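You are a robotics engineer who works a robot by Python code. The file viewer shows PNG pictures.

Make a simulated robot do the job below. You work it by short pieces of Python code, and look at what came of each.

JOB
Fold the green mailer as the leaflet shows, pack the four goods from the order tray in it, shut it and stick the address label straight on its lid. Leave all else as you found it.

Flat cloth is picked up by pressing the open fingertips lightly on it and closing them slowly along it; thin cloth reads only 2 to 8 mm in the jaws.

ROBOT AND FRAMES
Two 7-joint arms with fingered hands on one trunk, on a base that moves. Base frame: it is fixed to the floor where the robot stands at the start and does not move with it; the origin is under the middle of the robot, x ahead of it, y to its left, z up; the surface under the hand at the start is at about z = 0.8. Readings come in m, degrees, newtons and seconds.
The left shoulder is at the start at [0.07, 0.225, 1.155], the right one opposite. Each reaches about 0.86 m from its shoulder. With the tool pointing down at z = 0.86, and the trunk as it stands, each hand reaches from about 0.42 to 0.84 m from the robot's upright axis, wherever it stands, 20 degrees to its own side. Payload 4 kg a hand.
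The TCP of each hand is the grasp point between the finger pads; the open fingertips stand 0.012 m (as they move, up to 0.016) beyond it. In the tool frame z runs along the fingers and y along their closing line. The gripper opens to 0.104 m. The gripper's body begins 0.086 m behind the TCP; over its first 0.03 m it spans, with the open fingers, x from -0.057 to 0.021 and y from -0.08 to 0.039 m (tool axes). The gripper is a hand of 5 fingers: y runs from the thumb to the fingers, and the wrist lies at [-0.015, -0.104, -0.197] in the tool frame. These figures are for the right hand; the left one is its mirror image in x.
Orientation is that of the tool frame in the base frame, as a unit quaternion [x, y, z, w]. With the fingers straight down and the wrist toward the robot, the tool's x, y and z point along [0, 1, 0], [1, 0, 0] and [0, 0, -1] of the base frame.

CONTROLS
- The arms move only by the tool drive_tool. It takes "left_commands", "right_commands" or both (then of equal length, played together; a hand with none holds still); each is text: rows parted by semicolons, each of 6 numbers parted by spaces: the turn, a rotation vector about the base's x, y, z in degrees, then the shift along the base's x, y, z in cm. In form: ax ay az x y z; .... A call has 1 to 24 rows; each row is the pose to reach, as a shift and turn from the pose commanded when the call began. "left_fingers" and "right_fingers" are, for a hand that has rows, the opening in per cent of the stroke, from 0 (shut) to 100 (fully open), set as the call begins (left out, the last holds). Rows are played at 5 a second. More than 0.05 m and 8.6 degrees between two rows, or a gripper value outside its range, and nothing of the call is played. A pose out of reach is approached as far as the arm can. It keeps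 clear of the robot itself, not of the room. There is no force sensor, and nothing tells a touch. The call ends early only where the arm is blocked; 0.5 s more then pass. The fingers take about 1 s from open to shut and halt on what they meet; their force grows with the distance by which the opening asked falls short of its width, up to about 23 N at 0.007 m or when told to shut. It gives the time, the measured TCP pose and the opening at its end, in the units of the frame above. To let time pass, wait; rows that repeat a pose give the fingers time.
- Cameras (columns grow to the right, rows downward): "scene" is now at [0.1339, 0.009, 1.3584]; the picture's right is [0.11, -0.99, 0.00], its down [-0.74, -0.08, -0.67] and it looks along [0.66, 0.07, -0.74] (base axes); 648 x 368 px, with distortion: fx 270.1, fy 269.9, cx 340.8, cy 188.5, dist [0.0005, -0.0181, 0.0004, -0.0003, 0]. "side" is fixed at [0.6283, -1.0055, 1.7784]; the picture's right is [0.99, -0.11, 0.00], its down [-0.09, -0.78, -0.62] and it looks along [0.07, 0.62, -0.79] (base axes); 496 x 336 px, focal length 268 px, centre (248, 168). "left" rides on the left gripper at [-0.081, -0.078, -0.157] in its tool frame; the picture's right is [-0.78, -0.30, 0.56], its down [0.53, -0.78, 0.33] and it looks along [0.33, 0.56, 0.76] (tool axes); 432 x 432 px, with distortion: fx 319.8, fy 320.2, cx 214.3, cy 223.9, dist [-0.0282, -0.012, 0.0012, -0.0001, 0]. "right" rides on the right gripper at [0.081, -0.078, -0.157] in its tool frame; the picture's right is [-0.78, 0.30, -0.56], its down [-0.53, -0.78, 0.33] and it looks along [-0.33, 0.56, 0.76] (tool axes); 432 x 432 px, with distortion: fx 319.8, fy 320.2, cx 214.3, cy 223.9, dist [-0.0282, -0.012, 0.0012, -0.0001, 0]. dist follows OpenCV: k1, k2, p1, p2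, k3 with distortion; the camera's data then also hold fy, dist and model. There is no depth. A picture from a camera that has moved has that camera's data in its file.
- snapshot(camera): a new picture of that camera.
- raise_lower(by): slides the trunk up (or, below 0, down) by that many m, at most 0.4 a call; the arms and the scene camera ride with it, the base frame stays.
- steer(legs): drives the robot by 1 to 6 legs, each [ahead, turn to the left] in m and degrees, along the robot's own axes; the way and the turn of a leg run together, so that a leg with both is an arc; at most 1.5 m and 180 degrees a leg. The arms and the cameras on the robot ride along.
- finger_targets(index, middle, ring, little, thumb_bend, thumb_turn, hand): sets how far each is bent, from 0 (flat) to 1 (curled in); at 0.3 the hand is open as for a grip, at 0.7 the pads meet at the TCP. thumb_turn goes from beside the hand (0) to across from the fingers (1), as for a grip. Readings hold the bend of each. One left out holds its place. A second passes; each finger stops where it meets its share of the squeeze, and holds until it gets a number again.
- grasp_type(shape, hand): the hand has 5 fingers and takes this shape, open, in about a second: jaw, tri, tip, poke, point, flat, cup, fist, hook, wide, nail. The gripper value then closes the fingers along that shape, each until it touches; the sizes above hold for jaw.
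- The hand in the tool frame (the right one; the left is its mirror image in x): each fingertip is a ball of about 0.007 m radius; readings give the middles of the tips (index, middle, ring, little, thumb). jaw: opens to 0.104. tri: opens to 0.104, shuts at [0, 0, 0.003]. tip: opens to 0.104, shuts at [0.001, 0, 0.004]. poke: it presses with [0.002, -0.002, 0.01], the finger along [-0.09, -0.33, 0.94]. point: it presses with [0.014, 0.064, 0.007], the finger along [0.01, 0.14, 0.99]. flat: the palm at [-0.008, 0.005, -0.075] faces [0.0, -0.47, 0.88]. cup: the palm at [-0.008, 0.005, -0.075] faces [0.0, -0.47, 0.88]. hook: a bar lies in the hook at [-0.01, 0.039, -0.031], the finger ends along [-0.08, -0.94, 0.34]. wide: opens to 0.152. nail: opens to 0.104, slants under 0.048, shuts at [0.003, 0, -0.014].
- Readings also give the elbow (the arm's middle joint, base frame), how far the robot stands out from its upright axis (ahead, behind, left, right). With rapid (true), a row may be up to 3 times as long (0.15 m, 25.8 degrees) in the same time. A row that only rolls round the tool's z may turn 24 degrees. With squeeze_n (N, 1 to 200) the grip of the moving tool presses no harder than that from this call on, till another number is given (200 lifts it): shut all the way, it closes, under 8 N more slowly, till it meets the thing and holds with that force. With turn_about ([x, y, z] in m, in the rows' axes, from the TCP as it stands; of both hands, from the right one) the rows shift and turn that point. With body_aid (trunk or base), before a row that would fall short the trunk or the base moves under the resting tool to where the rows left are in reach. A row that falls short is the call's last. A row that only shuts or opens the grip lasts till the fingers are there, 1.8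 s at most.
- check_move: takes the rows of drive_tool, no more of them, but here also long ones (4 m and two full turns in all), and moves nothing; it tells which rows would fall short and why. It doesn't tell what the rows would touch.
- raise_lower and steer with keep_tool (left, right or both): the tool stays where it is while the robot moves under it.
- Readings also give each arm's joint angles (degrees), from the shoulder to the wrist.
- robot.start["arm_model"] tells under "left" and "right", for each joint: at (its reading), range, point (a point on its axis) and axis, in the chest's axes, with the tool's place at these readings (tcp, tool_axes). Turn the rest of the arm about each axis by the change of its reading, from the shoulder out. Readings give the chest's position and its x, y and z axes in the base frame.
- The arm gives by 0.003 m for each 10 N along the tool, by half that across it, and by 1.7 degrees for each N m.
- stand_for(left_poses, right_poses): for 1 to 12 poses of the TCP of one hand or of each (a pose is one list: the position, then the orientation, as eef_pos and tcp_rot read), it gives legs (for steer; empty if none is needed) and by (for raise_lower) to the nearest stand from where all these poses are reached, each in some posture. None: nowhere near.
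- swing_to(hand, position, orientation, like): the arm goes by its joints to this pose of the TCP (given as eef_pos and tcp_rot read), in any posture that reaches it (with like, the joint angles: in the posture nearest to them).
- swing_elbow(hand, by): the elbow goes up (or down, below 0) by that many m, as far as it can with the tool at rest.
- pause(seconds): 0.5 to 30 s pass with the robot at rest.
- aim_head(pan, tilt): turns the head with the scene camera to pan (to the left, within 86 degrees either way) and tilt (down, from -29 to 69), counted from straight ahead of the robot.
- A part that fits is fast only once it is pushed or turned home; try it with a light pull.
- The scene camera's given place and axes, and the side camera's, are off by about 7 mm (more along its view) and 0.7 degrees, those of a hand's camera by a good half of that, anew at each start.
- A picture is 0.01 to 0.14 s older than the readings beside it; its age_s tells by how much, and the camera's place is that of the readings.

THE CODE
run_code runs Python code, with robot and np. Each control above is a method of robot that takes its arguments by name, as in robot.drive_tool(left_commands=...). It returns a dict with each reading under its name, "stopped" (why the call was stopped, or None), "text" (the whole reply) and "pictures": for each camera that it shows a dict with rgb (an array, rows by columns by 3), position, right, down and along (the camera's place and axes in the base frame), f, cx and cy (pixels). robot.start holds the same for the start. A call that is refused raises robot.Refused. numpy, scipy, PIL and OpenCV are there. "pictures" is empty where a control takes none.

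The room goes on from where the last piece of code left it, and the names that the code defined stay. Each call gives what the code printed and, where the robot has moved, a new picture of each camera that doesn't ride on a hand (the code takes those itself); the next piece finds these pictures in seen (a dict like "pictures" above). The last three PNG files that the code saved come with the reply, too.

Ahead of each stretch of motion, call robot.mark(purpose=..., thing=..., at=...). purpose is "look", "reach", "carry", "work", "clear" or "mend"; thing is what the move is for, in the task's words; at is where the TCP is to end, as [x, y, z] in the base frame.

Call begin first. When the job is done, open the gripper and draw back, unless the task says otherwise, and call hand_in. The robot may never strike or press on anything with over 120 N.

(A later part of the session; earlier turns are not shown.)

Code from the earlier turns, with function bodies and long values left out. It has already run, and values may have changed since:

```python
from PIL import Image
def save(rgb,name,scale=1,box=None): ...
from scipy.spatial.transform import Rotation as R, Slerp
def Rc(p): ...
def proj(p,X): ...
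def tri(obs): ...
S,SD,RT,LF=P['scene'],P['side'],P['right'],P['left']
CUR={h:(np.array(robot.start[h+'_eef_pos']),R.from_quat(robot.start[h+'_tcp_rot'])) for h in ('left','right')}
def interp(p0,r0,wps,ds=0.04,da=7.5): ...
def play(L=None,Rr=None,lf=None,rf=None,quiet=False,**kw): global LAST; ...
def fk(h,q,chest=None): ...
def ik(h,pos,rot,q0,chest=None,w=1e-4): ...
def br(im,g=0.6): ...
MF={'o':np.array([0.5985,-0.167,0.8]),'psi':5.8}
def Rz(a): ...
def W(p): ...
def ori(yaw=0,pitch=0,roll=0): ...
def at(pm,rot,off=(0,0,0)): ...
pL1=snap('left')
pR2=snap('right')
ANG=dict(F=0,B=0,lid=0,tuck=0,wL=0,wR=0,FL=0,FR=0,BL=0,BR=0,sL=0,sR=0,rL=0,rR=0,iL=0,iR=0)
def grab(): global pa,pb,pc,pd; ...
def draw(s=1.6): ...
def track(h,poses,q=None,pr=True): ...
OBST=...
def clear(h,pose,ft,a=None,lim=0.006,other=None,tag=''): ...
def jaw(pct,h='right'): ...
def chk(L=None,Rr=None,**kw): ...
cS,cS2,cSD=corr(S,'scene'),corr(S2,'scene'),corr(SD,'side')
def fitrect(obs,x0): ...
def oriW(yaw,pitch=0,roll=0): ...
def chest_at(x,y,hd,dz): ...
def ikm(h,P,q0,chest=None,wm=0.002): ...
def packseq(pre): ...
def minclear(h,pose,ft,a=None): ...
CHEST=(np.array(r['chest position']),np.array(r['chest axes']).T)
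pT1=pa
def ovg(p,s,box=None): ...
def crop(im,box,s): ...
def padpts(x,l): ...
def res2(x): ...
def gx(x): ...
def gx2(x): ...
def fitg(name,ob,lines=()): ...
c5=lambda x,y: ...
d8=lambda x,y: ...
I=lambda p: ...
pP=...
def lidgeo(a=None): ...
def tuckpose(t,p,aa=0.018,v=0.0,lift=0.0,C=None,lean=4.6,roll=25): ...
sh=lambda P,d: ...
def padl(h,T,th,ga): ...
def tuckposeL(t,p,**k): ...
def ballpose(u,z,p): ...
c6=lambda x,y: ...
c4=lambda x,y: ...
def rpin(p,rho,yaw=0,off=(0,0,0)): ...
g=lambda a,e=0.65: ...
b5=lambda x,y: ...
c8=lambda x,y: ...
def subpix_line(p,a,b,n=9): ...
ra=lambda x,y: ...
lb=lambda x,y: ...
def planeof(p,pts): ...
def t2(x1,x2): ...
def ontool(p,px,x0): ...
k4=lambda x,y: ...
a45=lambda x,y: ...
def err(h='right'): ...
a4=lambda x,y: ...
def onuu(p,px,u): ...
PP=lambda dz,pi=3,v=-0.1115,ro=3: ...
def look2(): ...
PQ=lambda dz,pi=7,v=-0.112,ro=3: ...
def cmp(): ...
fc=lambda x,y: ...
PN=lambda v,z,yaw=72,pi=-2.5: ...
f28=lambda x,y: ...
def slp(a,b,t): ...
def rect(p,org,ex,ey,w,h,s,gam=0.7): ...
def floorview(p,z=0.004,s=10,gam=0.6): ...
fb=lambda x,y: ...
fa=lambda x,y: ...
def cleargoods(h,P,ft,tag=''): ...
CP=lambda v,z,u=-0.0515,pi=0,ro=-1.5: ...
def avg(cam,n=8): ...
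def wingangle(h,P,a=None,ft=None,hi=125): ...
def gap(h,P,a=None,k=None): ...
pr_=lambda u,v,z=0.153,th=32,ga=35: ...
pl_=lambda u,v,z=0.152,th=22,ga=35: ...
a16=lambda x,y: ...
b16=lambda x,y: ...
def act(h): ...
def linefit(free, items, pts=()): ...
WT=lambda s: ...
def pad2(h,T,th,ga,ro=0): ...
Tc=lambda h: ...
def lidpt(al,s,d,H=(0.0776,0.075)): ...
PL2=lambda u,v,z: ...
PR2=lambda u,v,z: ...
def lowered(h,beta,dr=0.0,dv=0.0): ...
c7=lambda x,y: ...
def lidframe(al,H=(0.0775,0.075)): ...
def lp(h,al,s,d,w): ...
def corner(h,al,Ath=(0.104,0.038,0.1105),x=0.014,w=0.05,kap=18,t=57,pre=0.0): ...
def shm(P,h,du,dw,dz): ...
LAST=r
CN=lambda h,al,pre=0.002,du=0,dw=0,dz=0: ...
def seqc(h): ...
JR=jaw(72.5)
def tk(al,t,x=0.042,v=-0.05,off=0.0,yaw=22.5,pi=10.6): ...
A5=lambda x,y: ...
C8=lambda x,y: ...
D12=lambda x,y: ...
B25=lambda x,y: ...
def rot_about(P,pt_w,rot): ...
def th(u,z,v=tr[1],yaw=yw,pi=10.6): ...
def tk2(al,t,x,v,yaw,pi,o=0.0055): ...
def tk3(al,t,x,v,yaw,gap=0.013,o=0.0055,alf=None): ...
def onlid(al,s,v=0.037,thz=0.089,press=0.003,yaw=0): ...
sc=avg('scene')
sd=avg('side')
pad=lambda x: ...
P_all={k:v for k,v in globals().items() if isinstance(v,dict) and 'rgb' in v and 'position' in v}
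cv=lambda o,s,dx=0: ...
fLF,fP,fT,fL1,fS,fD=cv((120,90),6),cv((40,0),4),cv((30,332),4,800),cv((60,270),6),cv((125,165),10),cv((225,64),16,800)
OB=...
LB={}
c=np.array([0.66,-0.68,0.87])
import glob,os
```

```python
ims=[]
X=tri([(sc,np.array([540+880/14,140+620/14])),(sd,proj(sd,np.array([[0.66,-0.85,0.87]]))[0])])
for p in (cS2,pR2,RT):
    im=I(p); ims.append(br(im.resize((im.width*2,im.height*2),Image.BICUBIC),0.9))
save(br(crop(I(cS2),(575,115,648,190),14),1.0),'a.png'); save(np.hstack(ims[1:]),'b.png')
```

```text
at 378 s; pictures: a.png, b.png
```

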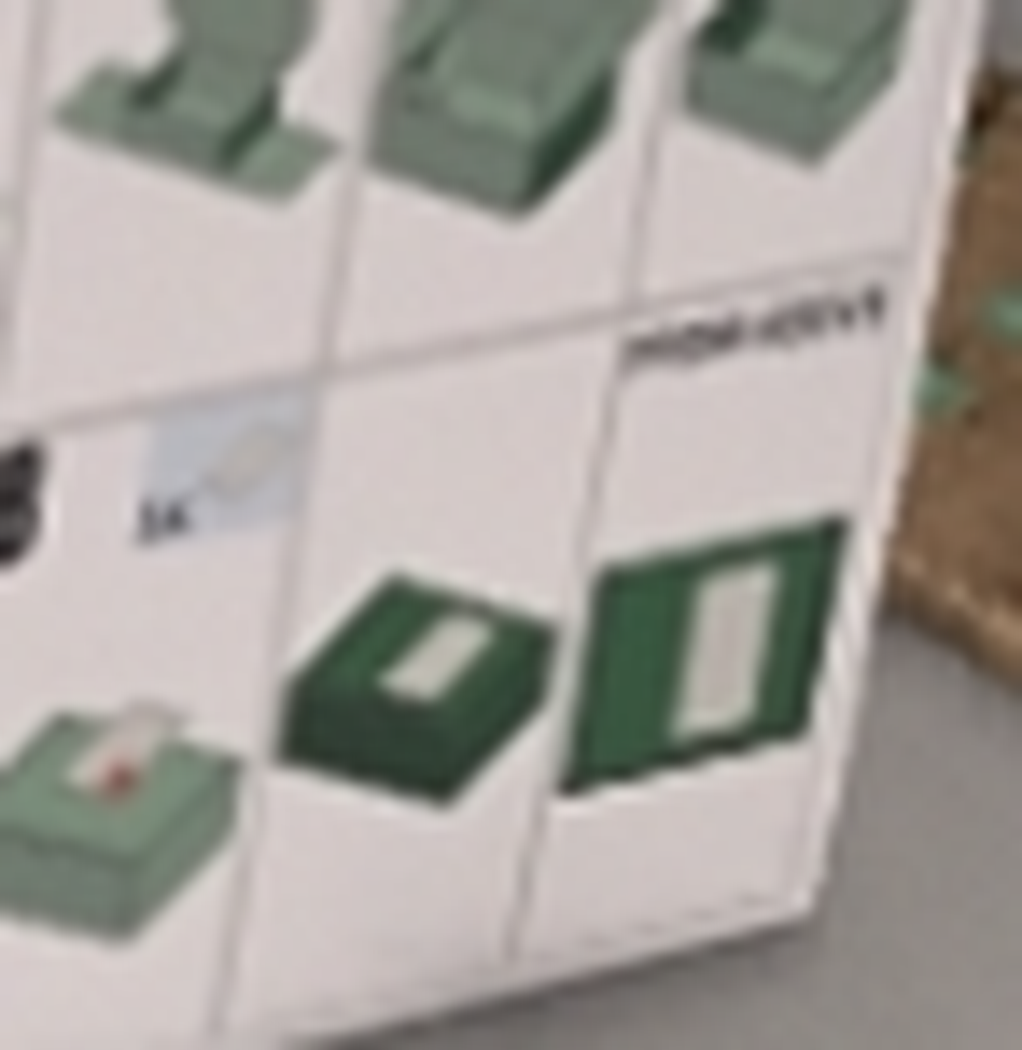

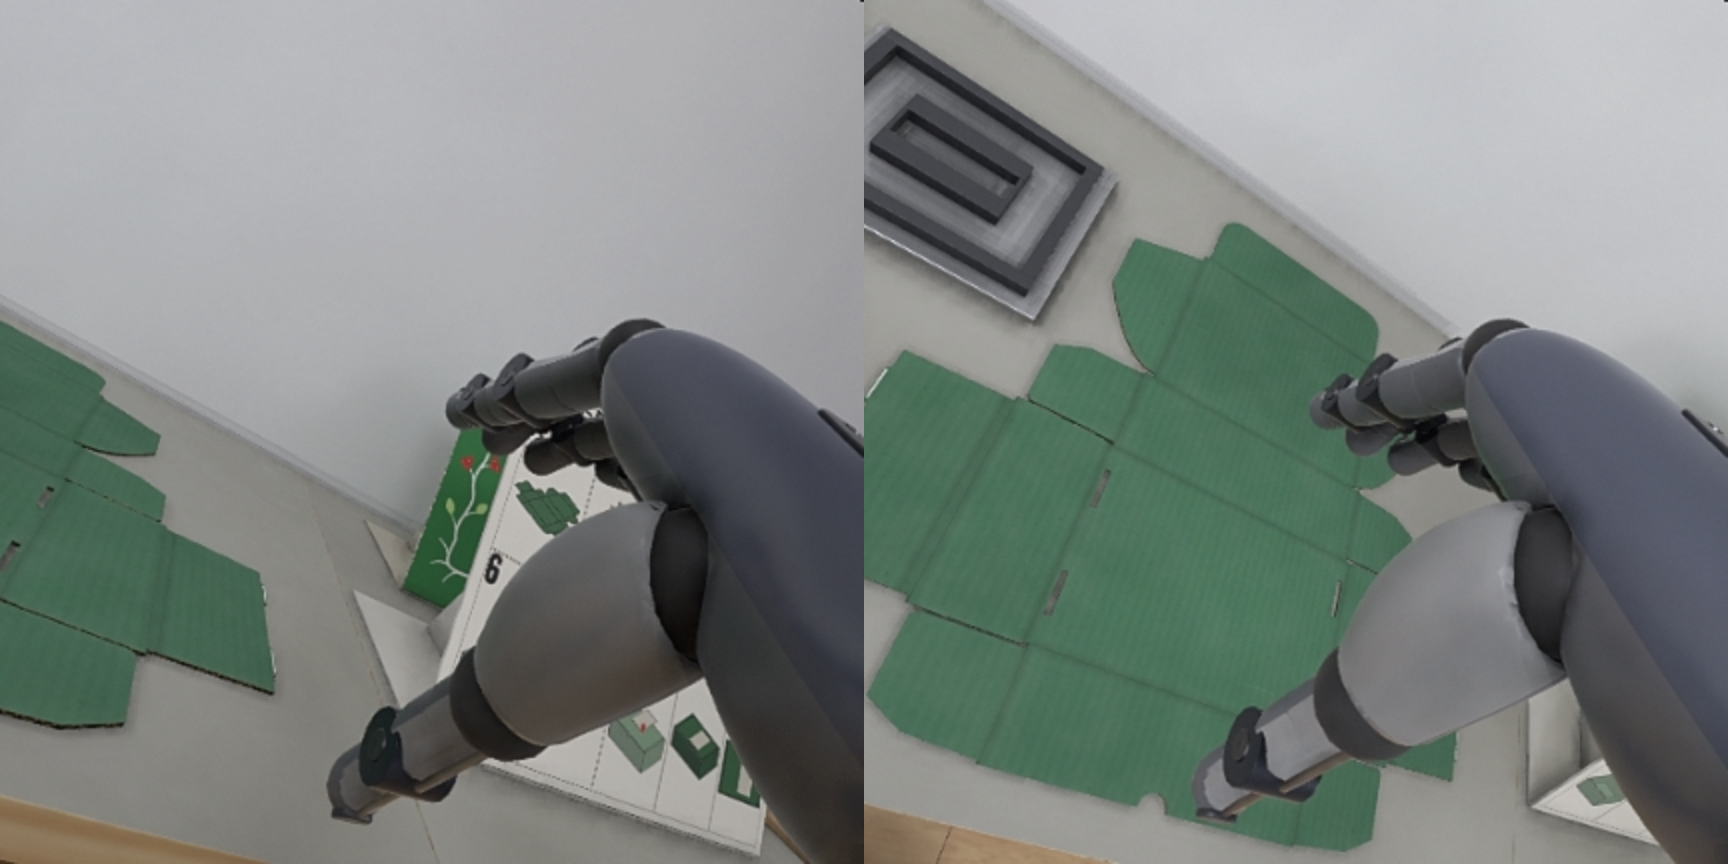

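```python
print(robot.start['arm_model']['left']); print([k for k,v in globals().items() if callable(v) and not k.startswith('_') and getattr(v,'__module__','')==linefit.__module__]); print(OBST)
```

```text
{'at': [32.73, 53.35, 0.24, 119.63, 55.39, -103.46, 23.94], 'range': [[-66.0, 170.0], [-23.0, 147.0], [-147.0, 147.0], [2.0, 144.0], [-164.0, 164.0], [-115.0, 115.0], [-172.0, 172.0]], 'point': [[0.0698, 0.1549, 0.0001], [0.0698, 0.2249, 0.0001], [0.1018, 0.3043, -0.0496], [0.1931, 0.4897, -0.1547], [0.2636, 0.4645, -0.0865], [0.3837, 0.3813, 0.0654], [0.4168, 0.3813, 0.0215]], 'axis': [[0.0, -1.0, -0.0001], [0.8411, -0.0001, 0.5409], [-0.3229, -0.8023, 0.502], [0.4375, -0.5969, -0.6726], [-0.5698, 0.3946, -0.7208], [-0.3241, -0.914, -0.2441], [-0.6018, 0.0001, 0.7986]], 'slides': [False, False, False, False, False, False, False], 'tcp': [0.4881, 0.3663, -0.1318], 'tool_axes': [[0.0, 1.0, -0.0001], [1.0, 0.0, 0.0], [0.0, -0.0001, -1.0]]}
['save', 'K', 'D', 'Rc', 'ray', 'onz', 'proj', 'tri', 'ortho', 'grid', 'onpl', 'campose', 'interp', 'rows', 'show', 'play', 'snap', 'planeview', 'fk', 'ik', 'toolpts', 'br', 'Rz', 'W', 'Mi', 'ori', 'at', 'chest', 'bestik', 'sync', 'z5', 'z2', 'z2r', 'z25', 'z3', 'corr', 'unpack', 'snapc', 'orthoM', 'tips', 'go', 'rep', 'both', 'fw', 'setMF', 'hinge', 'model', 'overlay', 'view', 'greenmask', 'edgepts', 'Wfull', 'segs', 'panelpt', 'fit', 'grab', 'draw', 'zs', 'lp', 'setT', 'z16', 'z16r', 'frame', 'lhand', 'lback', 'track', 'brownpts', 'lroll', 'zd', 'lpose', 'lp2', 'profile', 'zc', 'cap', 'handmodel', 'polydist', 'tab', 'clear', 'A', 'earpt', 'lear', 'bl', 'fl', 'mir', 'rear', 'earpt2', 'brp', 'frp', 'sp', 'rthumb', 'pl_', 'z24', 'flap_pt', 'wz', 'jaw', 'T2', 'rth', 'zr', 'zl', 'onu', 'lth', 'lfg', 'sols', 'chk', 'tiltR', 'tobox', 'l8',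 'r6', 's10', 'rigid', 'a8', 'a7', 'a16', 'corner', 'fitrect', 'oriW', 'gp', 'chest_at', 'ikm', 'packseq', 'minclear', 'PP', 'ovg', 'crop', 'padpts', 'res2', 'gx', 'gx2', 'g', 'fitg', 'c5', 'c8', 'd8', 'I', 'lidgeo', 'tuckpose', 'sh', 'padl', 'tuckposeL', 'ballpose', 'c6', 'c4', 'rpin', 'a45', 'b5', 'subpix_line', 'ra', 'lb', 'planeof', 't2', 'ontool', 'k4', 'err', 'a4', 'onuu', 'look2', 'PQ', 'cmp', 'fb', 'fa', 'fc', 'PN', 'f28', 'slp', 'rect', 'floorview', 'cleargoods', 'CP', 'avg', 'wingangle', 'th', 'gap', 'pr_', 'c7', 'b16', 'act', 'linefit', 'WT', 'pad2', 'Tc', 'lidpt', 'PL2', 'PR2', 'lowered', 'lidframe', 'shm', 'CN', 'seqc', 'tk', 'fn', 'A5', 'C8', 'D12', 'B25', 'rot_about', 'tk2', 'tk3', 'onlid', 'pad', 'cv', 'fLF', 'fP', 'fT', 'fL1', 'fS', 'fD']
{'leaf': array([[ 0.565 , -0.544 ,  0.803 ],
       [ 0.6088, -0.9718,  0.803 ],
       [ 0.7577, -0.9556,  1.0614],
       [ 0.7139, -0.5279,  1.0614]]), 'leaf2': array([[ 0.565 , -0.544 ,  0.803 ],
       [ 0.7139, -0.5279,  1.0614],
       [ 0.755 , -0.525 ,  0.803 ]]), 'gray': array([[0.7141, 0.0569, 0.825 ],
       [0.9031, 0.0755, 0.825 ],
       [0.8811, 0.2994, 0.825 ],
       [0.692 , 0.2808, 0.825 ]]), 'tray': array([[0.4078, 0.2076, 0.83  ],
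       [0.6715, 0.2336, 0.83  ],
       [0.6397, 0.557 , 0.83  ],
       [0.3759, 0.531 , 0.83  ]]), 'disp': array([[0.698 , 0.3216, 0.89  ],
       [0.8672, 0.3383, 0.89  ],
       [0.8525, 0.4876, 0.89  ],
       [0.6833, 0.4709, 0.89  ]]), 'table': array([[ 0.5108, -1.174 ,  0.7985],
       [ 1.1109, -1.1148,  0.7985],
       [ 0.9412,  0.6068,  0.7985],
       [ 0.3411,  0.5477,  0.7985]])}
at 378 s; pictures: none, as the robot has not moved
```

```python
print(CHEST[0], LAST['chest position'])
CHEST=(np.array(LAST['chest position']),np.array(LAST['chest axes']).T)
LY=5.8; LN=(LB['NL']+LB['NR'])/2; LN[2]=0.877
q0=np.array(LAST['left_joint angles'])
for pi in (45,60):
  for ga in (0,-20,-35,-50,-65,-80):
    P1=(LN+Rz(LY).apply([0.012,0.0,0]),oriW(LY+ga,pi)); P2=(W([-0.046,-0.022,0.094]),ori(ga,pi))
    s=''
    for P_ in (P1,P2):
        q,e,m=ikm('left',P_,q0); pts=fk('left',q)[2]; s+=' | %s e%.3f m%.0f elb %s wr %s'%(np.round(q).astype(int),e,m,np.round(pts[3],2),np.round(pts[5],2))
    print(pi,ga,s)
```

```text
[ 0.0743 -0.0092  1.2436] [0.0741, -0.0087, 1.2501]
45 0  | [-17  29  20  95  -8  -8  40] e0.000 m49 elb [0.18 0.37 0.97] wr [0.48 0.38 0.94] | [ 14  -2 -68  91 -69 -85  80] e0.000 m21 elb [0.27 0.14 0.93] wr [ 0.31 -0.17  0.96]
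45 -20  | [-21  48  12  84  -8  15  56] e0.000 m45 elb [0.2  0.45 1.04] wr [0.5  0.46 0.94] | [  9   8 -63 103 -63 -61  74] e0.000 m31 elb [0.27 0.21 0.93] wr [ 0.33 -0.1   0.96]
45 -35  | [-11  68 -18  71  24  37  42] e0.000 m55 elb [0.26 0.49 1.12] wr [0.52 0.51 0.94] | [ 11  17 -61 108 -52 -45  71] e0.000 m36 elb [0.29 0.25 0.94] wr [ 0.36 -0.05  0.96]
45 -50  | [  6  64 -26  52  -1  58  59] e0.000 m50 elb [0.3  0.47 1.1 ] wr [0.56 0.55 0.94] | [ 18  26 -64 108 -42 -30  71] e0.000 m36 elb [0.33 0.29 0.96] wr [ 0.4  -0.01  0.96]
45 -65  | [ 37  54 -53  16  -7  89  61] e0.000 m14 elb [0.39 0.41 1.09] wr [0.6  0.58 0.94] | [ 23  31 -62 105 -19 -11  54] e0.000 m39 elb [0.35 0.31 0.98] wr [0.45 0.02 0.96]
45 -80  | [ 44  50 -32   7 -41 100  60] e0.030 m5 elb [0.42 0.39 1.1 ] wr [0.62 0.58 0.96] | [ 38  35 -74  98 -15   6  60] e0.000 m46 elb [0.41 0.32 1.03] wr [0.5  0.03 0.96]
60 0  | [-16  27  16  86  41  19 -10] e0.000 m50 elb [0.18 0.36 0.97] wr [0.48 0.38 0.89] | [ 11  -3 -68  81 -88 -82  92] e0.000 m20 elb [0.26 0.14 0.93] wr [ 0.3  -0.17  0.9 ]
60 -20  | [-17  44   6  74  19  35  28] e0.000 m49 elb [0.21 0.43 1.02] wr [0.49 0.46 0.89] | [  7   9 -64  94 -88 -59  95] e0.000 m32 elb [0.26 0.21 0.93] wr [ 0.32 -0.09  0.9 ]
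60 -35  | [-8 52 -6 59 10 53 44] e0.000 m57 elb [0.25 0.45 1.05] wr [0.51 0.51 0.89] | [ -1  11 -49  99 -98 -30 103] e0.000 m34 elb [0.21 0.24 0.92] wr [ 0.35 -0.04  0.9 ]
60 -50  | [ 13  53 -22  34   0  77  54] e0.000 m32 elb [0.32 0.43 1.06] wr [0.55 0.55 0.89] | [  0  15 -43  99  56  12 -46] e0.000 m38 elb [0.23 0.26 0.93] wr [ 0.39 -0.    0.9 ]
60 -65  | [ 34  48 -25   7 -21  98  58] e0.020 m5 elb [0.39 0.39 1.07] wr [0.58 0.57 0.9 ] | [ 11  25 -51  96  15  13  10] e0.000 m48 elb [0.3  0.29 0.95] wr [0.45 0.03 0.9 ]
60 -80  | [ 38  49 -27   7 -30 104  59] e0.052 m5 elb [0.4  0.39 1.08] wr [0.6  0.57 0.93] | [ 24  30 -61  88  -3  25  39] e0.000 m53 elb [0.36 0.3  0.99] wr [0.5  0.04 0.9 ]
at 378 s; pictures: none, as the robot has not moved
```

```python
def sup(yaw,dn=0): return oriW(yaw+180,-90+dn)
print(np.round(sup(0).as_matrix(),2))
for ga in (0,-20,-30,-40,-55):
    P1=(LN+Rz(LY).apply([0.012,0.0,0]),sup(LY+ga)); P2=(W([-0.046,-0.022,0.11]),Rz(MF['psi'])*R.from_euler('y',15,degrees=True)*sup(ga))
    s=''
    for P_ in (P1,P2):
        c=sorted([ikm('left',P_,np.array(x,float)) for x in ([0,30,-20,90,-90,40,-40],[0,30,-20,90,90,-40,140],[0,30,-20,90,-20,-40,-100],[0,30,-20,90,90,40,100],[0,30,-20,90,-90,-40,-40])],key=lambda x:(round(x[1],3),-x[2]))
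        q,e,m=c[0]; pts=fk('left',q)[2]; s+=' | %s e%.3f m%.0f elb %s wr %s'%(np.round(q).astype(int),e,m,np.round(pts[3],2),np.round(pts[5],2))
    print(ga,s)
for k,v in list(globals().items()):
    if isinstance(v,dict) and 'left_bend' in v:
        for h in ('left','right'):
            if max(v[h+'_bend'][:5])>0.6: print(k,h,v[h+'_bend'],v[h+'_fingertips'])
```

```text
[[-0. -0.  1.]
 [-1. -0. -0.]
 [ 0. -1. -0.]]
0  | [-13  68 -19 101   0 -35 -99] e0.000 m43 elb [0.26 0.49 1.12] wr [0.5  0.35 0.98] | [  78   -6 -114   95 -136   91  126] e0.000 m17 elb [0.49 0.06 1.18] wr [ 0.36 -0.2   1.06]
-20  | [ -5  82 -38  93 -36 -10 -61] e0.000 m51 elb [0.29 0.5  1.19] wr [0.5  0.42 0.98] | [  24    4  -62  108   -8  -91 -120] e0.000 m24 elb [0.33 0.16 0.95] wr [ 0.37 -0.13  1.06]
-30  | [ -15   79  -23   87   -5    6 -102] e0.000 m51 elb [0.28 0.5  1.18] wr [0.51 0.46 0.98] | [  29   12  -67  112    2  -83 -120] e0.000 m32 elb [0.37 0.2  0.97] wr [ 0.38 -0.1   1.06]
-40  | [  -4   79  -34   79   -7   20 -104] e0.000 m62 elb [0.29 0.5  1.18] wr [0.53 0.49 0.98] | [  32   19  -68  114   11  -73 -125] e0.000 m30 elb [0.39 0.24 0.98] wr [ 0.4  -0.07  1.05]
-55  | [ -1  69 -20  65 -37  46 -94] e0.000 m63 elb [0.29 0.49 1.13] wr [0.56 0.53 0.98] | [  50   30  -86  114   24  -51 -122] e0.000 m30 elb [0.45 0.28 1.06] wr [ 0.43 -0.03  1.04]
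at 378 s; pictures: none, as the robot has not moved
```

```python
save(np.hstack([br(crop(I(sc),(60,220,230,360),5),0.7),br(crop(I(sd),(180,65,250,135),10),0.7)]),'a.png'); save(br(I(pP).resize((864,864),Image.BICUBIC),0.7),'b.png')
```

```text
at 378 s; pictures: a.png, b.png
```

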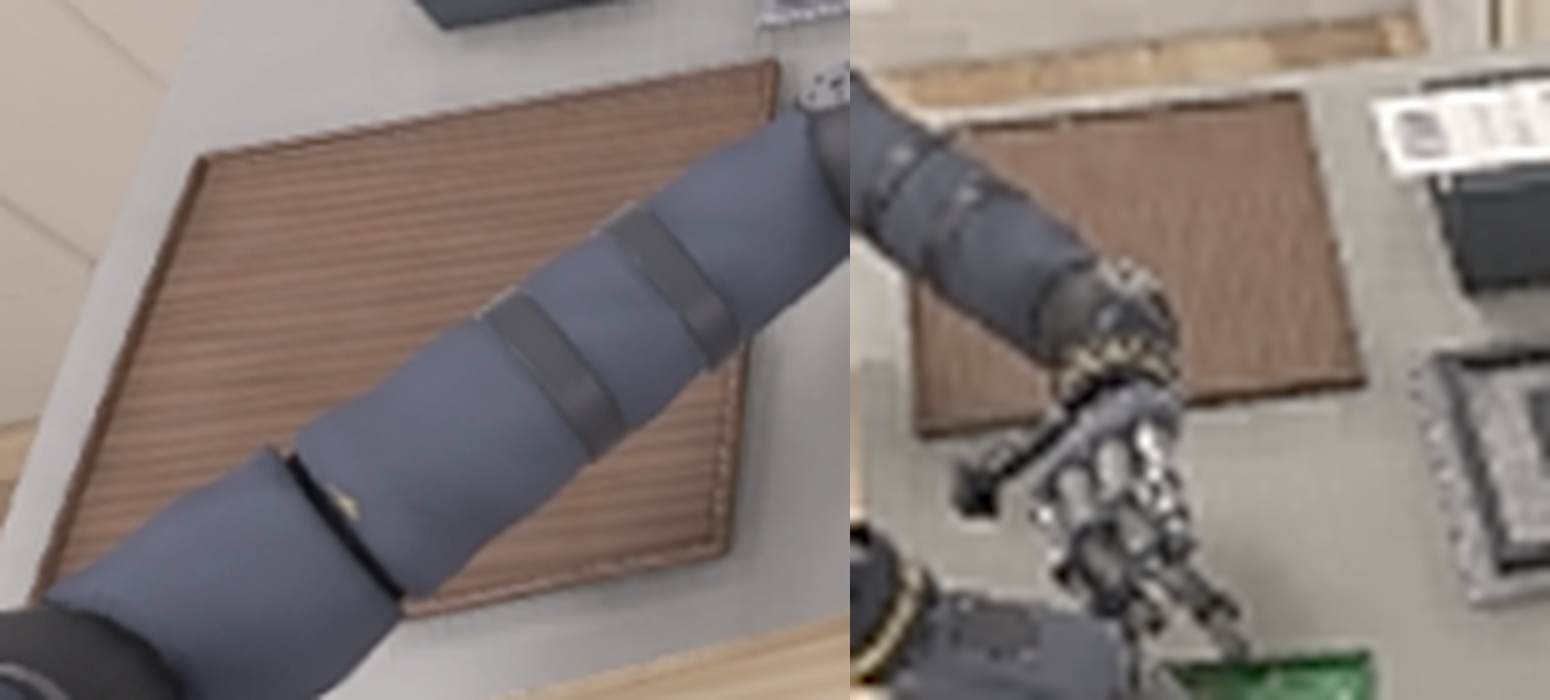

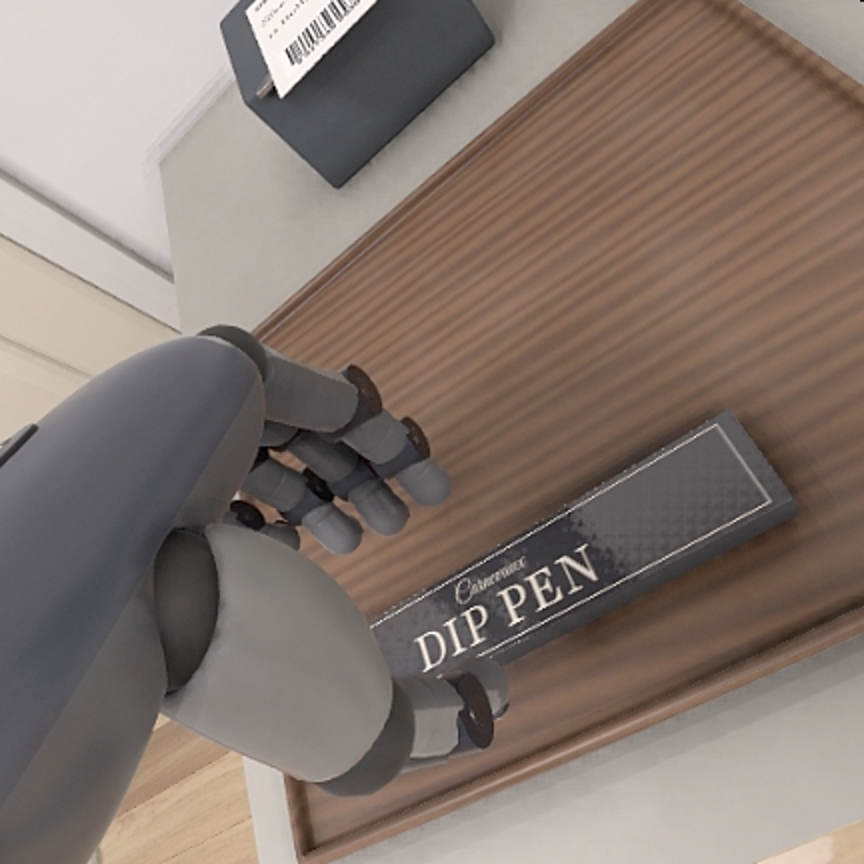

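```python
OBST['tray'][:,2]=0.815
OBST['disp']=np.array([[*LB[k][:2],0.876] for k in ('dNL','dNR','dFR','dFL')])
OBST['dispF']=np.array([[*LB['dNL'][:2],0.876],[*LB['dNR'][:2],0.876],[*LB['dNR'][:2],0.8],[*LB['dNL'][:2],0.8]])
GA=-25; ANG.update(lid=91,tuck=88,F=87)
def Lg(back=0,dz=0,dn=3,al=0.0075):
    rot=sup(LY+GA,dn); return (LN+Rz(LY).apply([al,0,0])-Rz(LY+GA).apply([back,0,0])+[0,0,dz],rot)
L0=CUR['left']; PG=Lg(0.055,0.008)
La=(L0[0]+Rz(MF['psi']).apply([0,0.02,0.035]),L0[1])
n=18; pl=[(L0[0]+Rz(MF['psi']).apply([0,0.004,0.014]),L0[1]),La]
print('turn',np.degrees((PG[1]*La[1].inv()).magnitude()))
for i in range(1,n+1):
    s=i/n; sp_=1-(1-s)**1.35; p=La[0]+(PG[0]-La[0])*sp_+np.array([-0.035,0,0.055])*np.sin(np.pi*sp_)
    pl.append((p,slp(La[1],PG[1],s)))
R0_=CUR['right']
# right: waiting pose above the label's far end
def Rp(u,v,z,yaw=60,pi=-5,ro=0): return at([u,v,z],ori(yaw,pi,ro),(JR[0]+JR[1])/2)
for yw,pi in [(40,-5),(55,-5),(70,-5),(55,5)]:
    q,e,m=ikm('right',Rp(0.045,-0.022,0.082,yw,pi),np.array(LAST['right_joint angles'])); print(yw,pi,np.round(q),round(e,4),round(m))
RW=Rp(0.04,-0.11,0.15,55,-5)
prr=[(R0_[0]+[0,0,0.008],R0_[1]),(R0_[0]+[0,-0.003,0.025],R0_[1])]; prr+=interp(*prr[-1],[(RW[0],RW[1],9)])
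track('left',pl[1::2]); track('right',prr[::2])
for i,P_ in enumerate(pl): clear('left',P_,jaw(max(30,72-6*i),'left'),lim=0.012,other=(prr[min(i,len(prr)-1)],JR),tag='L%d'%i)
clear('left',Lg(),jaw(30,'left'),tag='grasp open'); clear('left',Lg(),jaw(0,'left'),tag='grasp shut')
print([round(np.linalg.norm(a[0]-b[0]),3) for a,b in zip(pl,pl[1:])]); r_=chk(pl,prr+[prr[-1]]*(len(pl)-len(prr)))
```

```text
turn 135.24094658752244
40 -5 [ 48.  30. -59.  94.  57. -66.  -4.] 0.0 49
55 -5 [ 56.  32. -67.  87.  74. -62. -24.] 0.0 53
70 -5 [ 64.  30. -75.  77.  90. -62. -45.] 0.0 53
55 5 [ 47.  34. -58.  88.  76. -56. -32.] 0.0 56
[ 10  42 -35  99 -30  41  34] e0.000 elbow [-0.26  0.54  0.2 ] wrist [-0.041  0.335  0.151]
[  6  56 -30 107 -33  41  33] e0.000 elbow [-0.27  0.6   0.26] wrist [-0.045  0.397  0.203]
[  0  69 -24 112 -33  41  26] e0.000 elbow [-0.28  0.64  0.33] wrist [-0.052  0.45   0.247]
[-12  84 -17 114 -24  38   9] e0.000 elbow [-0.28  0.67  0.41] wrist [-0.061  0.494  0.279]
[ -4  98 -33 113 -10  34 -15] e0.000 elbow [-0.28  0.67  0.48] wrist [-0.069  0.53   0.296]
[  1 102 -42 112  -9  29 -29] e0.000 elbow [-0.28  0.66  0.51] wrist [-0.077  0.559  0.297]
[  5 102 -50 109 -10  22 -42] e0.000 elbow [-0.29  0.67  0.51] wrist [-0.085  0.582  0.285]
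[ 13 100 -60 106  -8  14 -59] e0.000 elbow [-0.29  0.67  0.49] wrist [-0.094  0.6    0.263]
[ 44  96 -91 102  12   6 -95] e0.000 elbow [-0.3   0.68  0.46] wrist [-0.103  0.612  0.232]
[ 43  93 -96  99 -81 -13 -13] e0.000 elbow [-0.29  0.67  0.45] wrist [-0.115  0.615  0.2  ]
[ 18  13 -47 117  -2 -85  37] e0.000 elbow [-0.39 -0.17  0.15] wrist [-0.178  0.015  0.274]
[ 22  17 -44 119   8 -86  30] e0.000 elbow [-0.38 -0.19  0.16] wrist [-0.165 -0.018  0.299]
[ 27  23 -39 115  26 -82  16] e0.000 elbow [-0.37 -0.23  0.18] wrist [-0.135 -0.076  0.316]
[ 32  27 -35 109  43 -80  -1] e0.000 elbow [-0.35 -0.26  0.21] wrist [-0.101 -0.13   0.332]
[ 38  29 -32  99  57 -83 -19] e0.000 elbow [-0.33 -0.28  0.23] wrist [-0.064 -0.18   0.348]
[ 45  29 -32  88  66 -88 -37] e0.000 elbow [-0.31 -0.28  0.25] wrist [-0.025 -0.224  0.363]
L0 lid/thT 11; wL/thT 11; sL/thT 5; rL/thT 5; iL/thT 7; HANDS midT/idx 14
L1 HANDS idxT/palm 33
L2 
L3 
L4 
L5 
L6 
L7 
L8 
L9 
L10 
L11 
L12 
L13 
L14 
L15 
L16 
L17 
L18 
L19 tray/mid 15; tray/ring 15
grasp open tray/idx 17; tray/mid 7; tray/ring 7; tray/lit 16; tray/palm 17; dispF/idxT 14
grasp shut tray/mid 19; tray/ring 19; tray/palm 17; disp/idxT 14; disp/thT 16; dispF/idxT 13; dispF/midT 20; dispF/thT 16
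[np.float64(0.026), np.float64(0.035), np.float64(0.034), np.float64(0.033), np.float64(0.032), np.float64(0.031), np.float64(0.03), np.float64(0.029), np.float64(0.029), np.float64(0.029), np.float64(0.028), np.float64(0.028), np.float64(0.027), np.float64(0.026), np.float64(0.024), np.float64(0.023), np.float64(0.02), np.float64(0.017), np.float64(0.011)]
every row is in reach
at 378 s; pictures: scene, side
```

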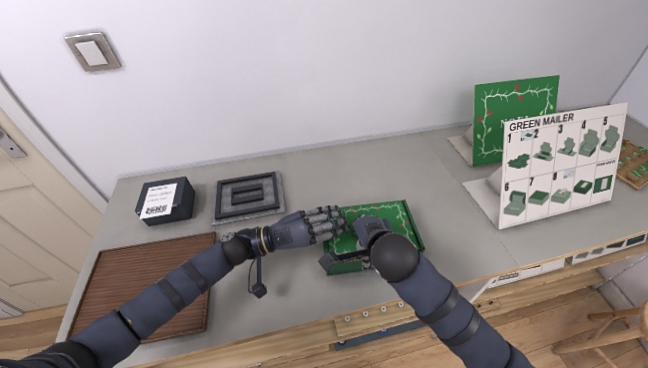

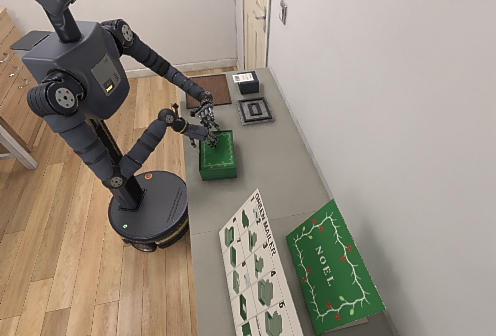

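```python
def Lg(back=0,dz=0,dn=5,al=0.0075):
    rot=sup(LY+GA,dn); return (LN+Rz(LY).apply([al,0,0])-Rz(LY+GA).apply([back,0,0])+[0,0,dz],rot)
PG=Lg(0.05,0.006)
def jpath(h,Pa,Pb,qa,qb,n,arc=(0,0,0.03),ease=1.0):
    A0=fk(h,qa); B0=fk(h,qb); out=[]
    for i in range(1,n+1):
        s=1-(1-i/n)**ease; p,rr,_=fk(h,qa+(qb-qa)*s)
        out.append((p+(Pa[0]-A0[0])*(1-s)+(Pb[0]-B0[0])*s+np.array(arc)*np.sin(np.pi*s),rr))
    out[-1]=Pb; return out
qa,e=ik('left',*La,np.array(LAST['left_joint angles'])); qb,e2,m=ikm('left',PG,np.array([-10,75,-28,90,-25,0,-80.])); print(np.round(qa),np.round(qb),e,e2)
pl=[(L0[0]+Rz(MF['psi']).apply([0,0.004,0.014]),L0[1]),La]+jpath('left',La,PG,qa,qb,19,arc=(0,0,0.015),ease=1.1)
track('left',pl[1::2])
for i,P_ in enumerate(pl): clear('left',P_,jaw(max(24,72-6*i),'left'),lim=0.012,other=(prr[min(i,len(prr)-1)],JR),tag='L%d %s'%(i,np.round(P_[0],3)))
clear('left',Lg(),jaw(24,'left'),tag='grasp open')
print([(round(float(np.linalg.norm(a[0]-b[0])),3),round(float(np.degrees((a[1]*b[1].inv()).magnitude())),1)) for a,b in zip(pl,pl[1:])]); r_=chk(pl,prr+[prr[-1]]*(len(pl)-len(prr)))
```

```text
[ 10.  42. -35.  99. -30.  41.  34.] [  8.  93. -61.  99. -77. -11. -16.] 1.167325331055408e-06 8.158802930635394e-07
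[ 10  42 -35  99 -30  41  34] e0.000 elbow [-0.26  0.54  0.2 ] wrist [-0.041  0.335  0.151]
[  9  48 -36 100 -37  35  31] e0.000 elbow [-0.27  0.57  0.23] wrist [-0.046  0.363  0.152]
[  8  54 -38 100 -45  30  27] e0.000 elbow [-0.27  0.59  0.25] wrist [-0.051  0.392  0.154]
[  7  60 -39 101 -52  24  24] e0.000 elbow [-0.27  0.61  0.28] wrist [-0.056  0.423  0.157]
[  5  65 -41 101 -59  19  20] e0.000 elbow [-0.27  0.63  0.3 ] wrist [-0.062  0.454  0.161]
[  4  71 -42 101 -66  14  16] e0.000 elbow [-0.28  0.65  0.33] wrist [-0.069  0.485  0.166]
[  3  77 -44 101 -73   8  13] e0.000 elbow [-0.28  0.66  0.36] wrist [-0.077  0.516  0.172]
[  2  82 -47 100 -89   2  19] e0.000 elbow [-0.28  0.66  0.39] wrist [-0.085  0.546  0.179]
[  6  87 -55 100 -69  -4 -11] e0.000 elbow [-0.28  0.67  0.42] wrist [-0.094  0.575  0.189]
[  5  91 -57  99 -75  -9 -14] e0.000 elbow [-0.28  0.67  0.44] wrist [-0.102  0.601  0.199]
L0 [ 0.561 -0.063  0.923] lid/thT 11; wL/thT 11; sL/thT 5; rL/thT 5; iL/thT 7; HANDS midT/idx 14
L1 [ 0.561 -0.047  0.944] HANDS idxT/palm 33
L2 [ 0.568 -0.03   0.921] 
L3 [ 0.576 -0.009  0.901] 
L4 [0.583 0.013 0.883] 
L5 [0.591 0.038 0.867] tray/cam 17
L6 [0.598 0.064 0.854] tray/cam 12
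L7 [0.605 0.092 0.843] tray/cam 10
L8 [0.612 0.12  0.835] tray/cam 10
L9 [0.618 0.149 0.829] tray/cam 12; table/idx 12; table/idxT 10
L10 [0.624 0.178 0.825] tray/cam 17; table/idx 6; table/idxT 4
L11 [0.629 0.207 0.824] tray/idx 8; tray/palm 5; tray/th 14; tray/thT 11; table/idx 2; table/idxT 1
L12 [0.633 0.235 0.825] tray/idx -10; tray/idxT -0; tray/mid 6; tray/midT 9; tray/palm -3; tray/th 17; tray/thT 12; table/idx 1; table/idxT 1; table/mid 9
L13 [0.637 0.261 0.828] tray/idx -10; tray/idxT -3; tray/mid -10; tray/midT -3; tray/ring 1; tray/ringT 8; tray/palm -6; tray/thT 17; table/idx -0; table/idxT 3; table/mid 5; table/palm 11
L14 [0.641 0.287 0.833] tray/idx -10; tray/idxT -7; tray/mid -10; tray/midT -1; tray/ring -2; tray/ringT 9; tray/lit 16; tray/litT 20; tray/palm -6; table/idx 1; table/idxT 6; table/mid 4; table/palm 10
L15 [0.644 0.311 0.839] tray/idx -10; tray/idxT -4; tray/mid -9; tray/midT 3; tray/ring -3; tray/ringT 11; tray/lit 13; tray/palm -5; table/idx 4; table/mid 5; table/palm 12
L16 [0.645 0.334 0.847] tray/idx -7; tray/idxT 3; tray/mid -9; tray/midT 9; tray/ring -2; tray/ringT 15; tray/lit 13; tray/palm -1; table/idx 9; table/mid 8
L17 [0.647 0.355 0.855] tray/idx -0; tray/idxT 11; tray/mid -4; tray/midT 16; tray/ring 1; tray/ringT 20; tray/lit 14; tray/palm 5
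L18 [0.647 0.374 0.864] tray/idx 8; tray/mid 2; tray/ring 5; tray/lit 17; tray/palm 12
L19 [0.647 0.391 0.874] tray/idx 17; tray/mid 9; tray/ring 11; tray/palm 19
L20 [0.647 0.405 0.883] tray/mid 16; tray/ring 17
grasp open tray/mid 10; tray/ring 11; tray/lit 19; tray/palm 20; dispF/idxT 15
[(0.026, 0.0), (0.029, 7.9), (0.03, 7.9), (0.03, 7.9), (0.03, 7.8), (0.03, 7.8), (0.03, 7.8), (0.03, 7.7), (0.03, 7.7), (0.03, 7.6), (0.029, 7.5), (0.028, 7.4), (0.027, 7.3), (0.026, 7.2), (0.025, 7.1), (0.024, 6.9), (0.023, 6.7), (0.021, 6.4), (0.019, 6.1), (0.017, 5.3)]
every row is in reach
at 378 s; pictures: scene, side
```

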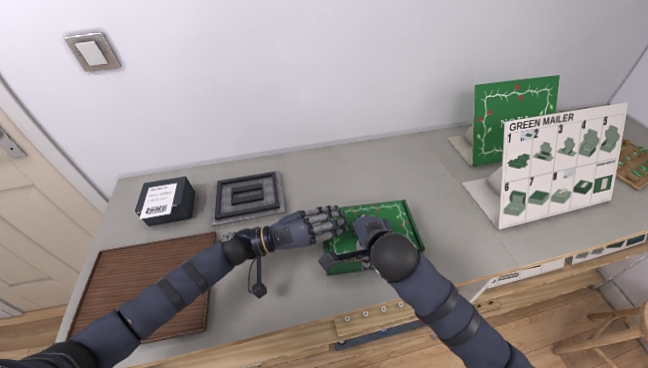

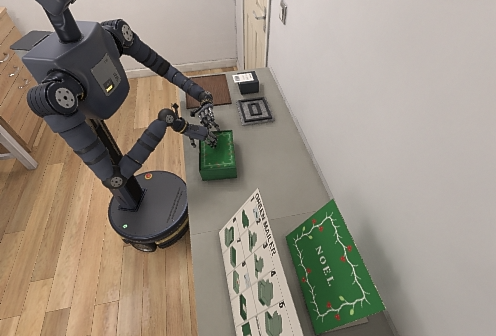

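```python
n=len(pl)-2
pl=pl[:2]+[(np.array([P_[0][0]-0.012*np.sin(np.pi*(i+1)/n),P_[0][1],La[0][2]+(PG[0][2]-La[0][2])*((i+1)/n)**1.3]),P_[1]) for i,P_ in enumerate(pl[2:])]
track('left',pl[1::3])
for i,P_ in enumerate(pl): clear('left',P_,jaw(max(24,72-5*i),'left'),lim=0.015,other=(prr[min(i,len(prr)-1)],JR),tag='L%d %s'%(i,np.round(P_[0],3)))
r_=chk(pl,prr+[prr[-1]]*(len(pl)-len(prr)))
```

```text
[ 10  42 -35  99 -30  41  34] e0.000 elbow [-0.26  0.54  0.2 ] wrist [-0.041  0.335  0.151]
[ 11  58 -38 109 -41  27  37] e0.000 elbow [-0.26  0.6   0.27] wrist [-0.054  0.377  0.208]
[ 13  72 -42 115 -54  19  38] e0.000 elbow [-0.26  0.64  0.34] wrist [-0.066  0.423  0.244]
[ 11  84 -45 116 -67  13  36] e0.000 elbow [-0.27  0.66  0.4 ] wrist [-0.078  0.469  0.258]
[  8  91 -48 114 -82   6  33] e0.000 elbow [-0.28  0.67  0.44] wrist [-0.088  0.516  0.254]
[-16  96 -33 108 -68  -5   1] e0.000 elbow [-0.27  0.67  0.47] wrist [-0.097  0.561  0.236]
[-19  96 -36 101 -75 -12 -10] e0.000 elbow [-0.27  0.67  0.47] wrist [-0.104  0.601  0.212]
L0 [ 0.561 -0.063  0.923] lid/thT 11; wL/thT 11; sL/th 12; sL/thT 5; rL/th 12; rL/thT 5; iL/thT 7; HANDS midT/idx 14
L1 [ 0.561 -0.047  0.944] HANDS idxT/palm 33
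L2 [ 0.566 -0.03   0.942] 
L3 [ 0.572 -0.009  0.94 ] 
L4 [0.578 0.013 0.938] 
L5 [0.583 0.038 0.936] 
L6 [0.589 0.064 0.933] 
L7 [0.595 0.092 0.93 ] 
L8 [0.601 0.12  0.927] 
L9 [0.606 0.149 0.924] 
L10 [0.612 0.178 0.921] 
L11 [0.617 0.207 0.917] 
L12 [0.622 0.235 0.914] 
L13 [0.626 0.261 0.91 ] 
L14 [0.631 0.287 0.907] 
L15 [0.635 0.311 0.903] 
L16 [0.638 0.334 0.899] 
L17 [0.641 0.355 0.895] 
L18 [0.643 0.374 0.891] 
L19 [0.645 0.391 0.887] 
L20 [0.647 0.405 0.883] tray/mid 16; tray/ring 17
every row is in reach
at 378 s; pictures: scene, side
```

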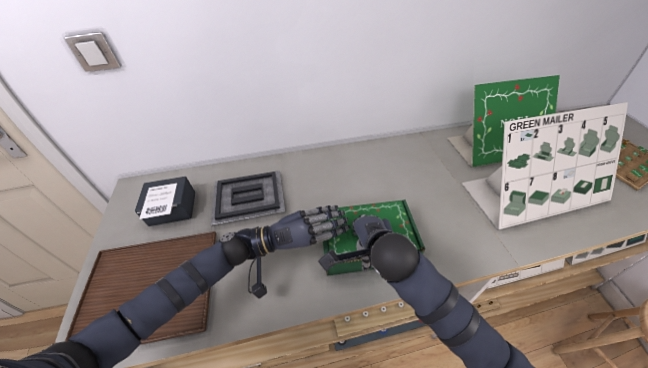

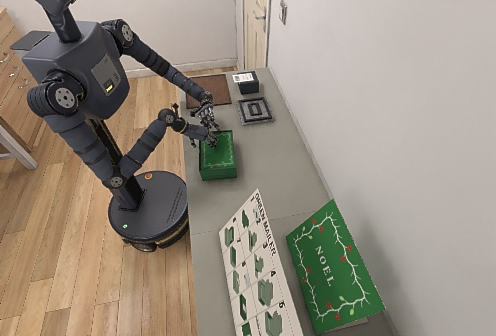

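```python
robot.mark(purpose='reach',thing='address label',at=[float(x) for x in PG[0]])
r=play(pl,prr,lf=24,quiet=True); err('left'); err('right'); print(LAST['left_joint angles'],LAST['left_fingertips'],LAST['left_width']); grab(); draw()
```

```text
left at [ 74.  566.1  82.2] err mm [-1.4  1.4 -0.8] deg [ 0.1 -0.3  0.1]
right at [  13.2 -144.   158.3] err mm [0.4 0.5 0.8] deg [ 0.1  0.2 -0.1]
[-39.9, 56.5, 21.8, 99.0, -104.3, 26.4, -20.3] [[-0.006, 0.0181, 0.0035], [0.01, 0.0189, 0.0041], [0.0274, 0.0203, 0.0004], [0.0434, 0.0229, -0.0128], [0.0001, -0.0194, 0.0038]] 0.0241
at 384 s; pictures: scene, side, a.png, b.png
```

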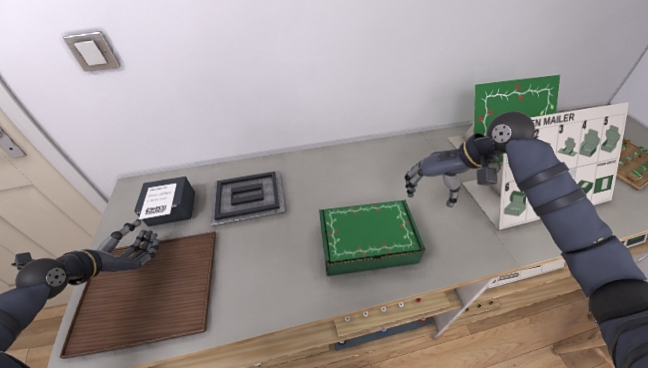

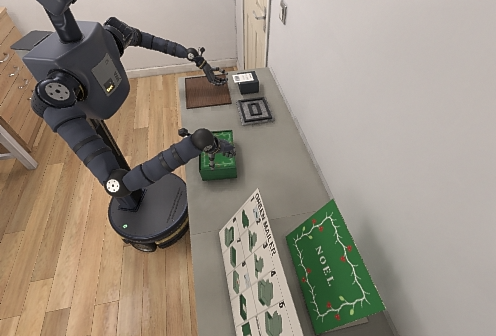

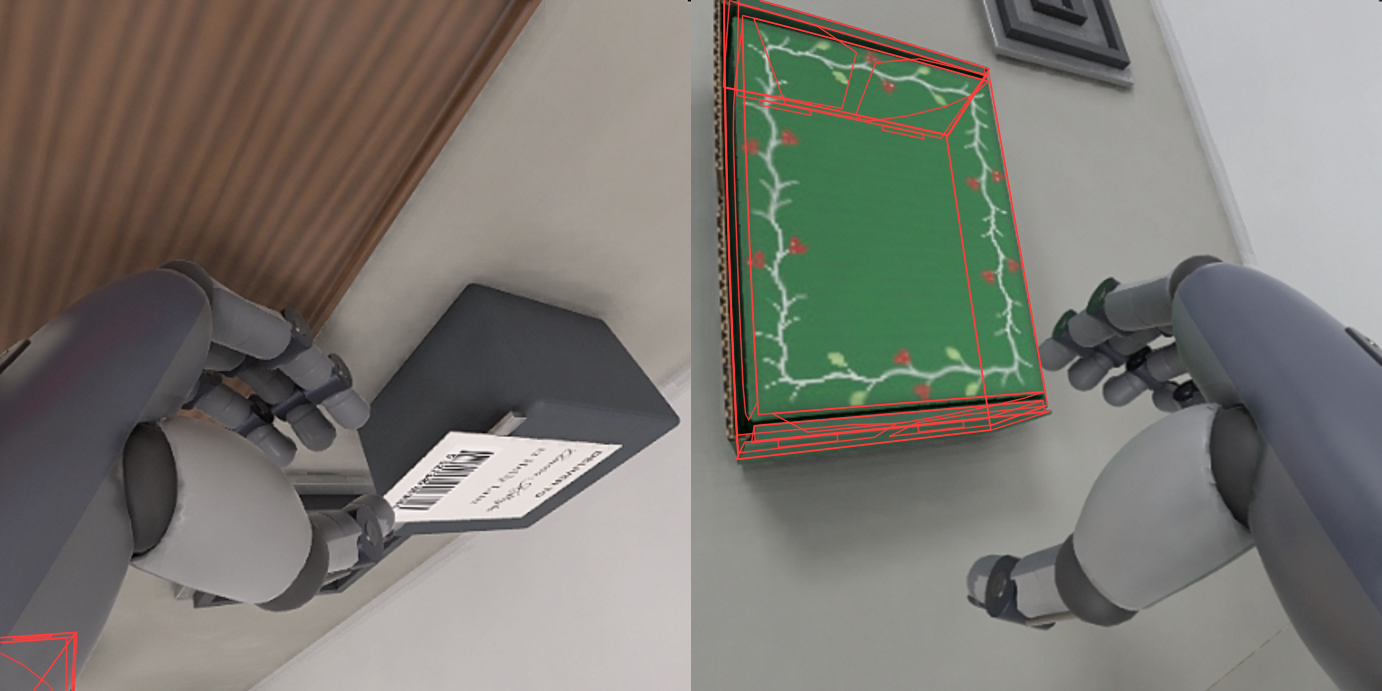

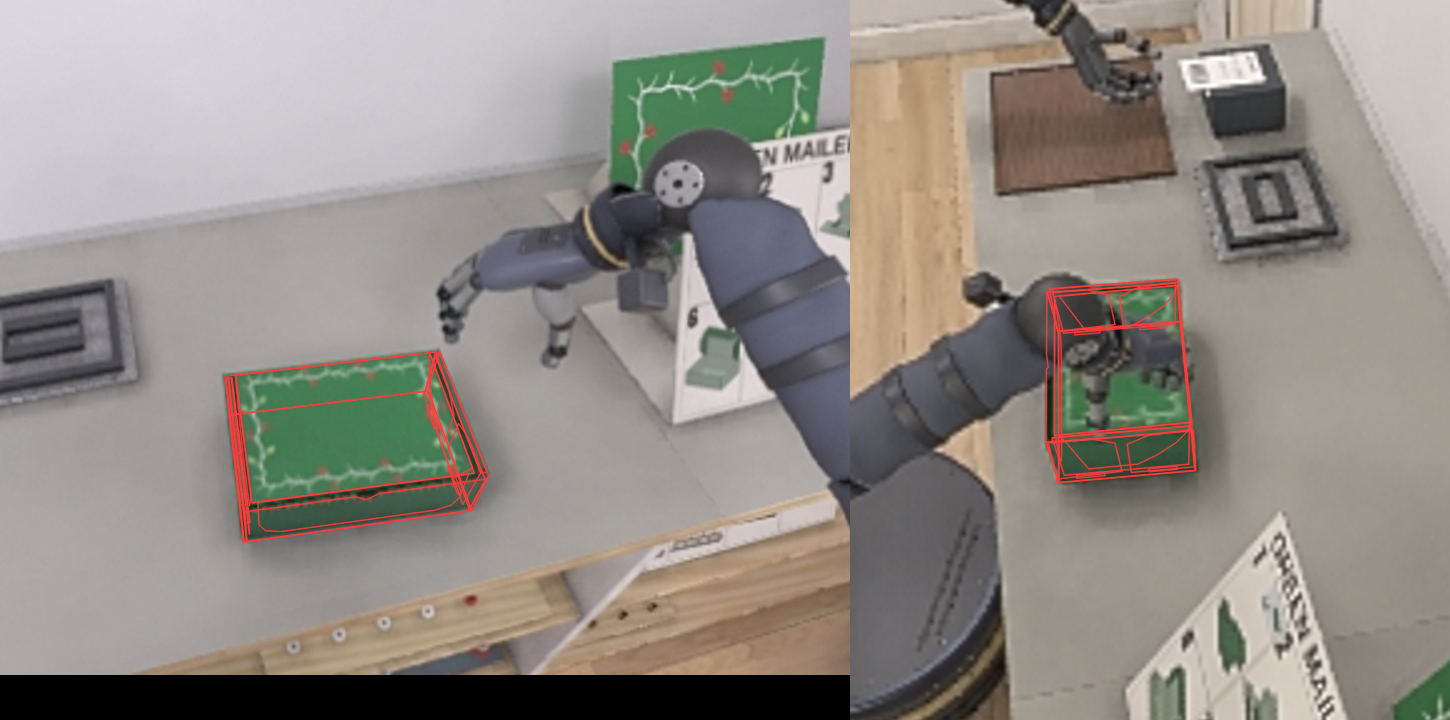

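```python
pLab=avg('left'); pBox=avg('right'); sBox=avg('scene')
save(br(crop(I(pLab),(215,165,432,345),6),0.7),'a.png'); save(br(crop(I(pBox),(0,0,240,300),4.5),0.6),'b.png'); save(br(crop(I(sBox),(310,190,435,285),10),0.6),'c.png')
```

```text
at 384 s; pictures: a.png, b.png, c.png
```

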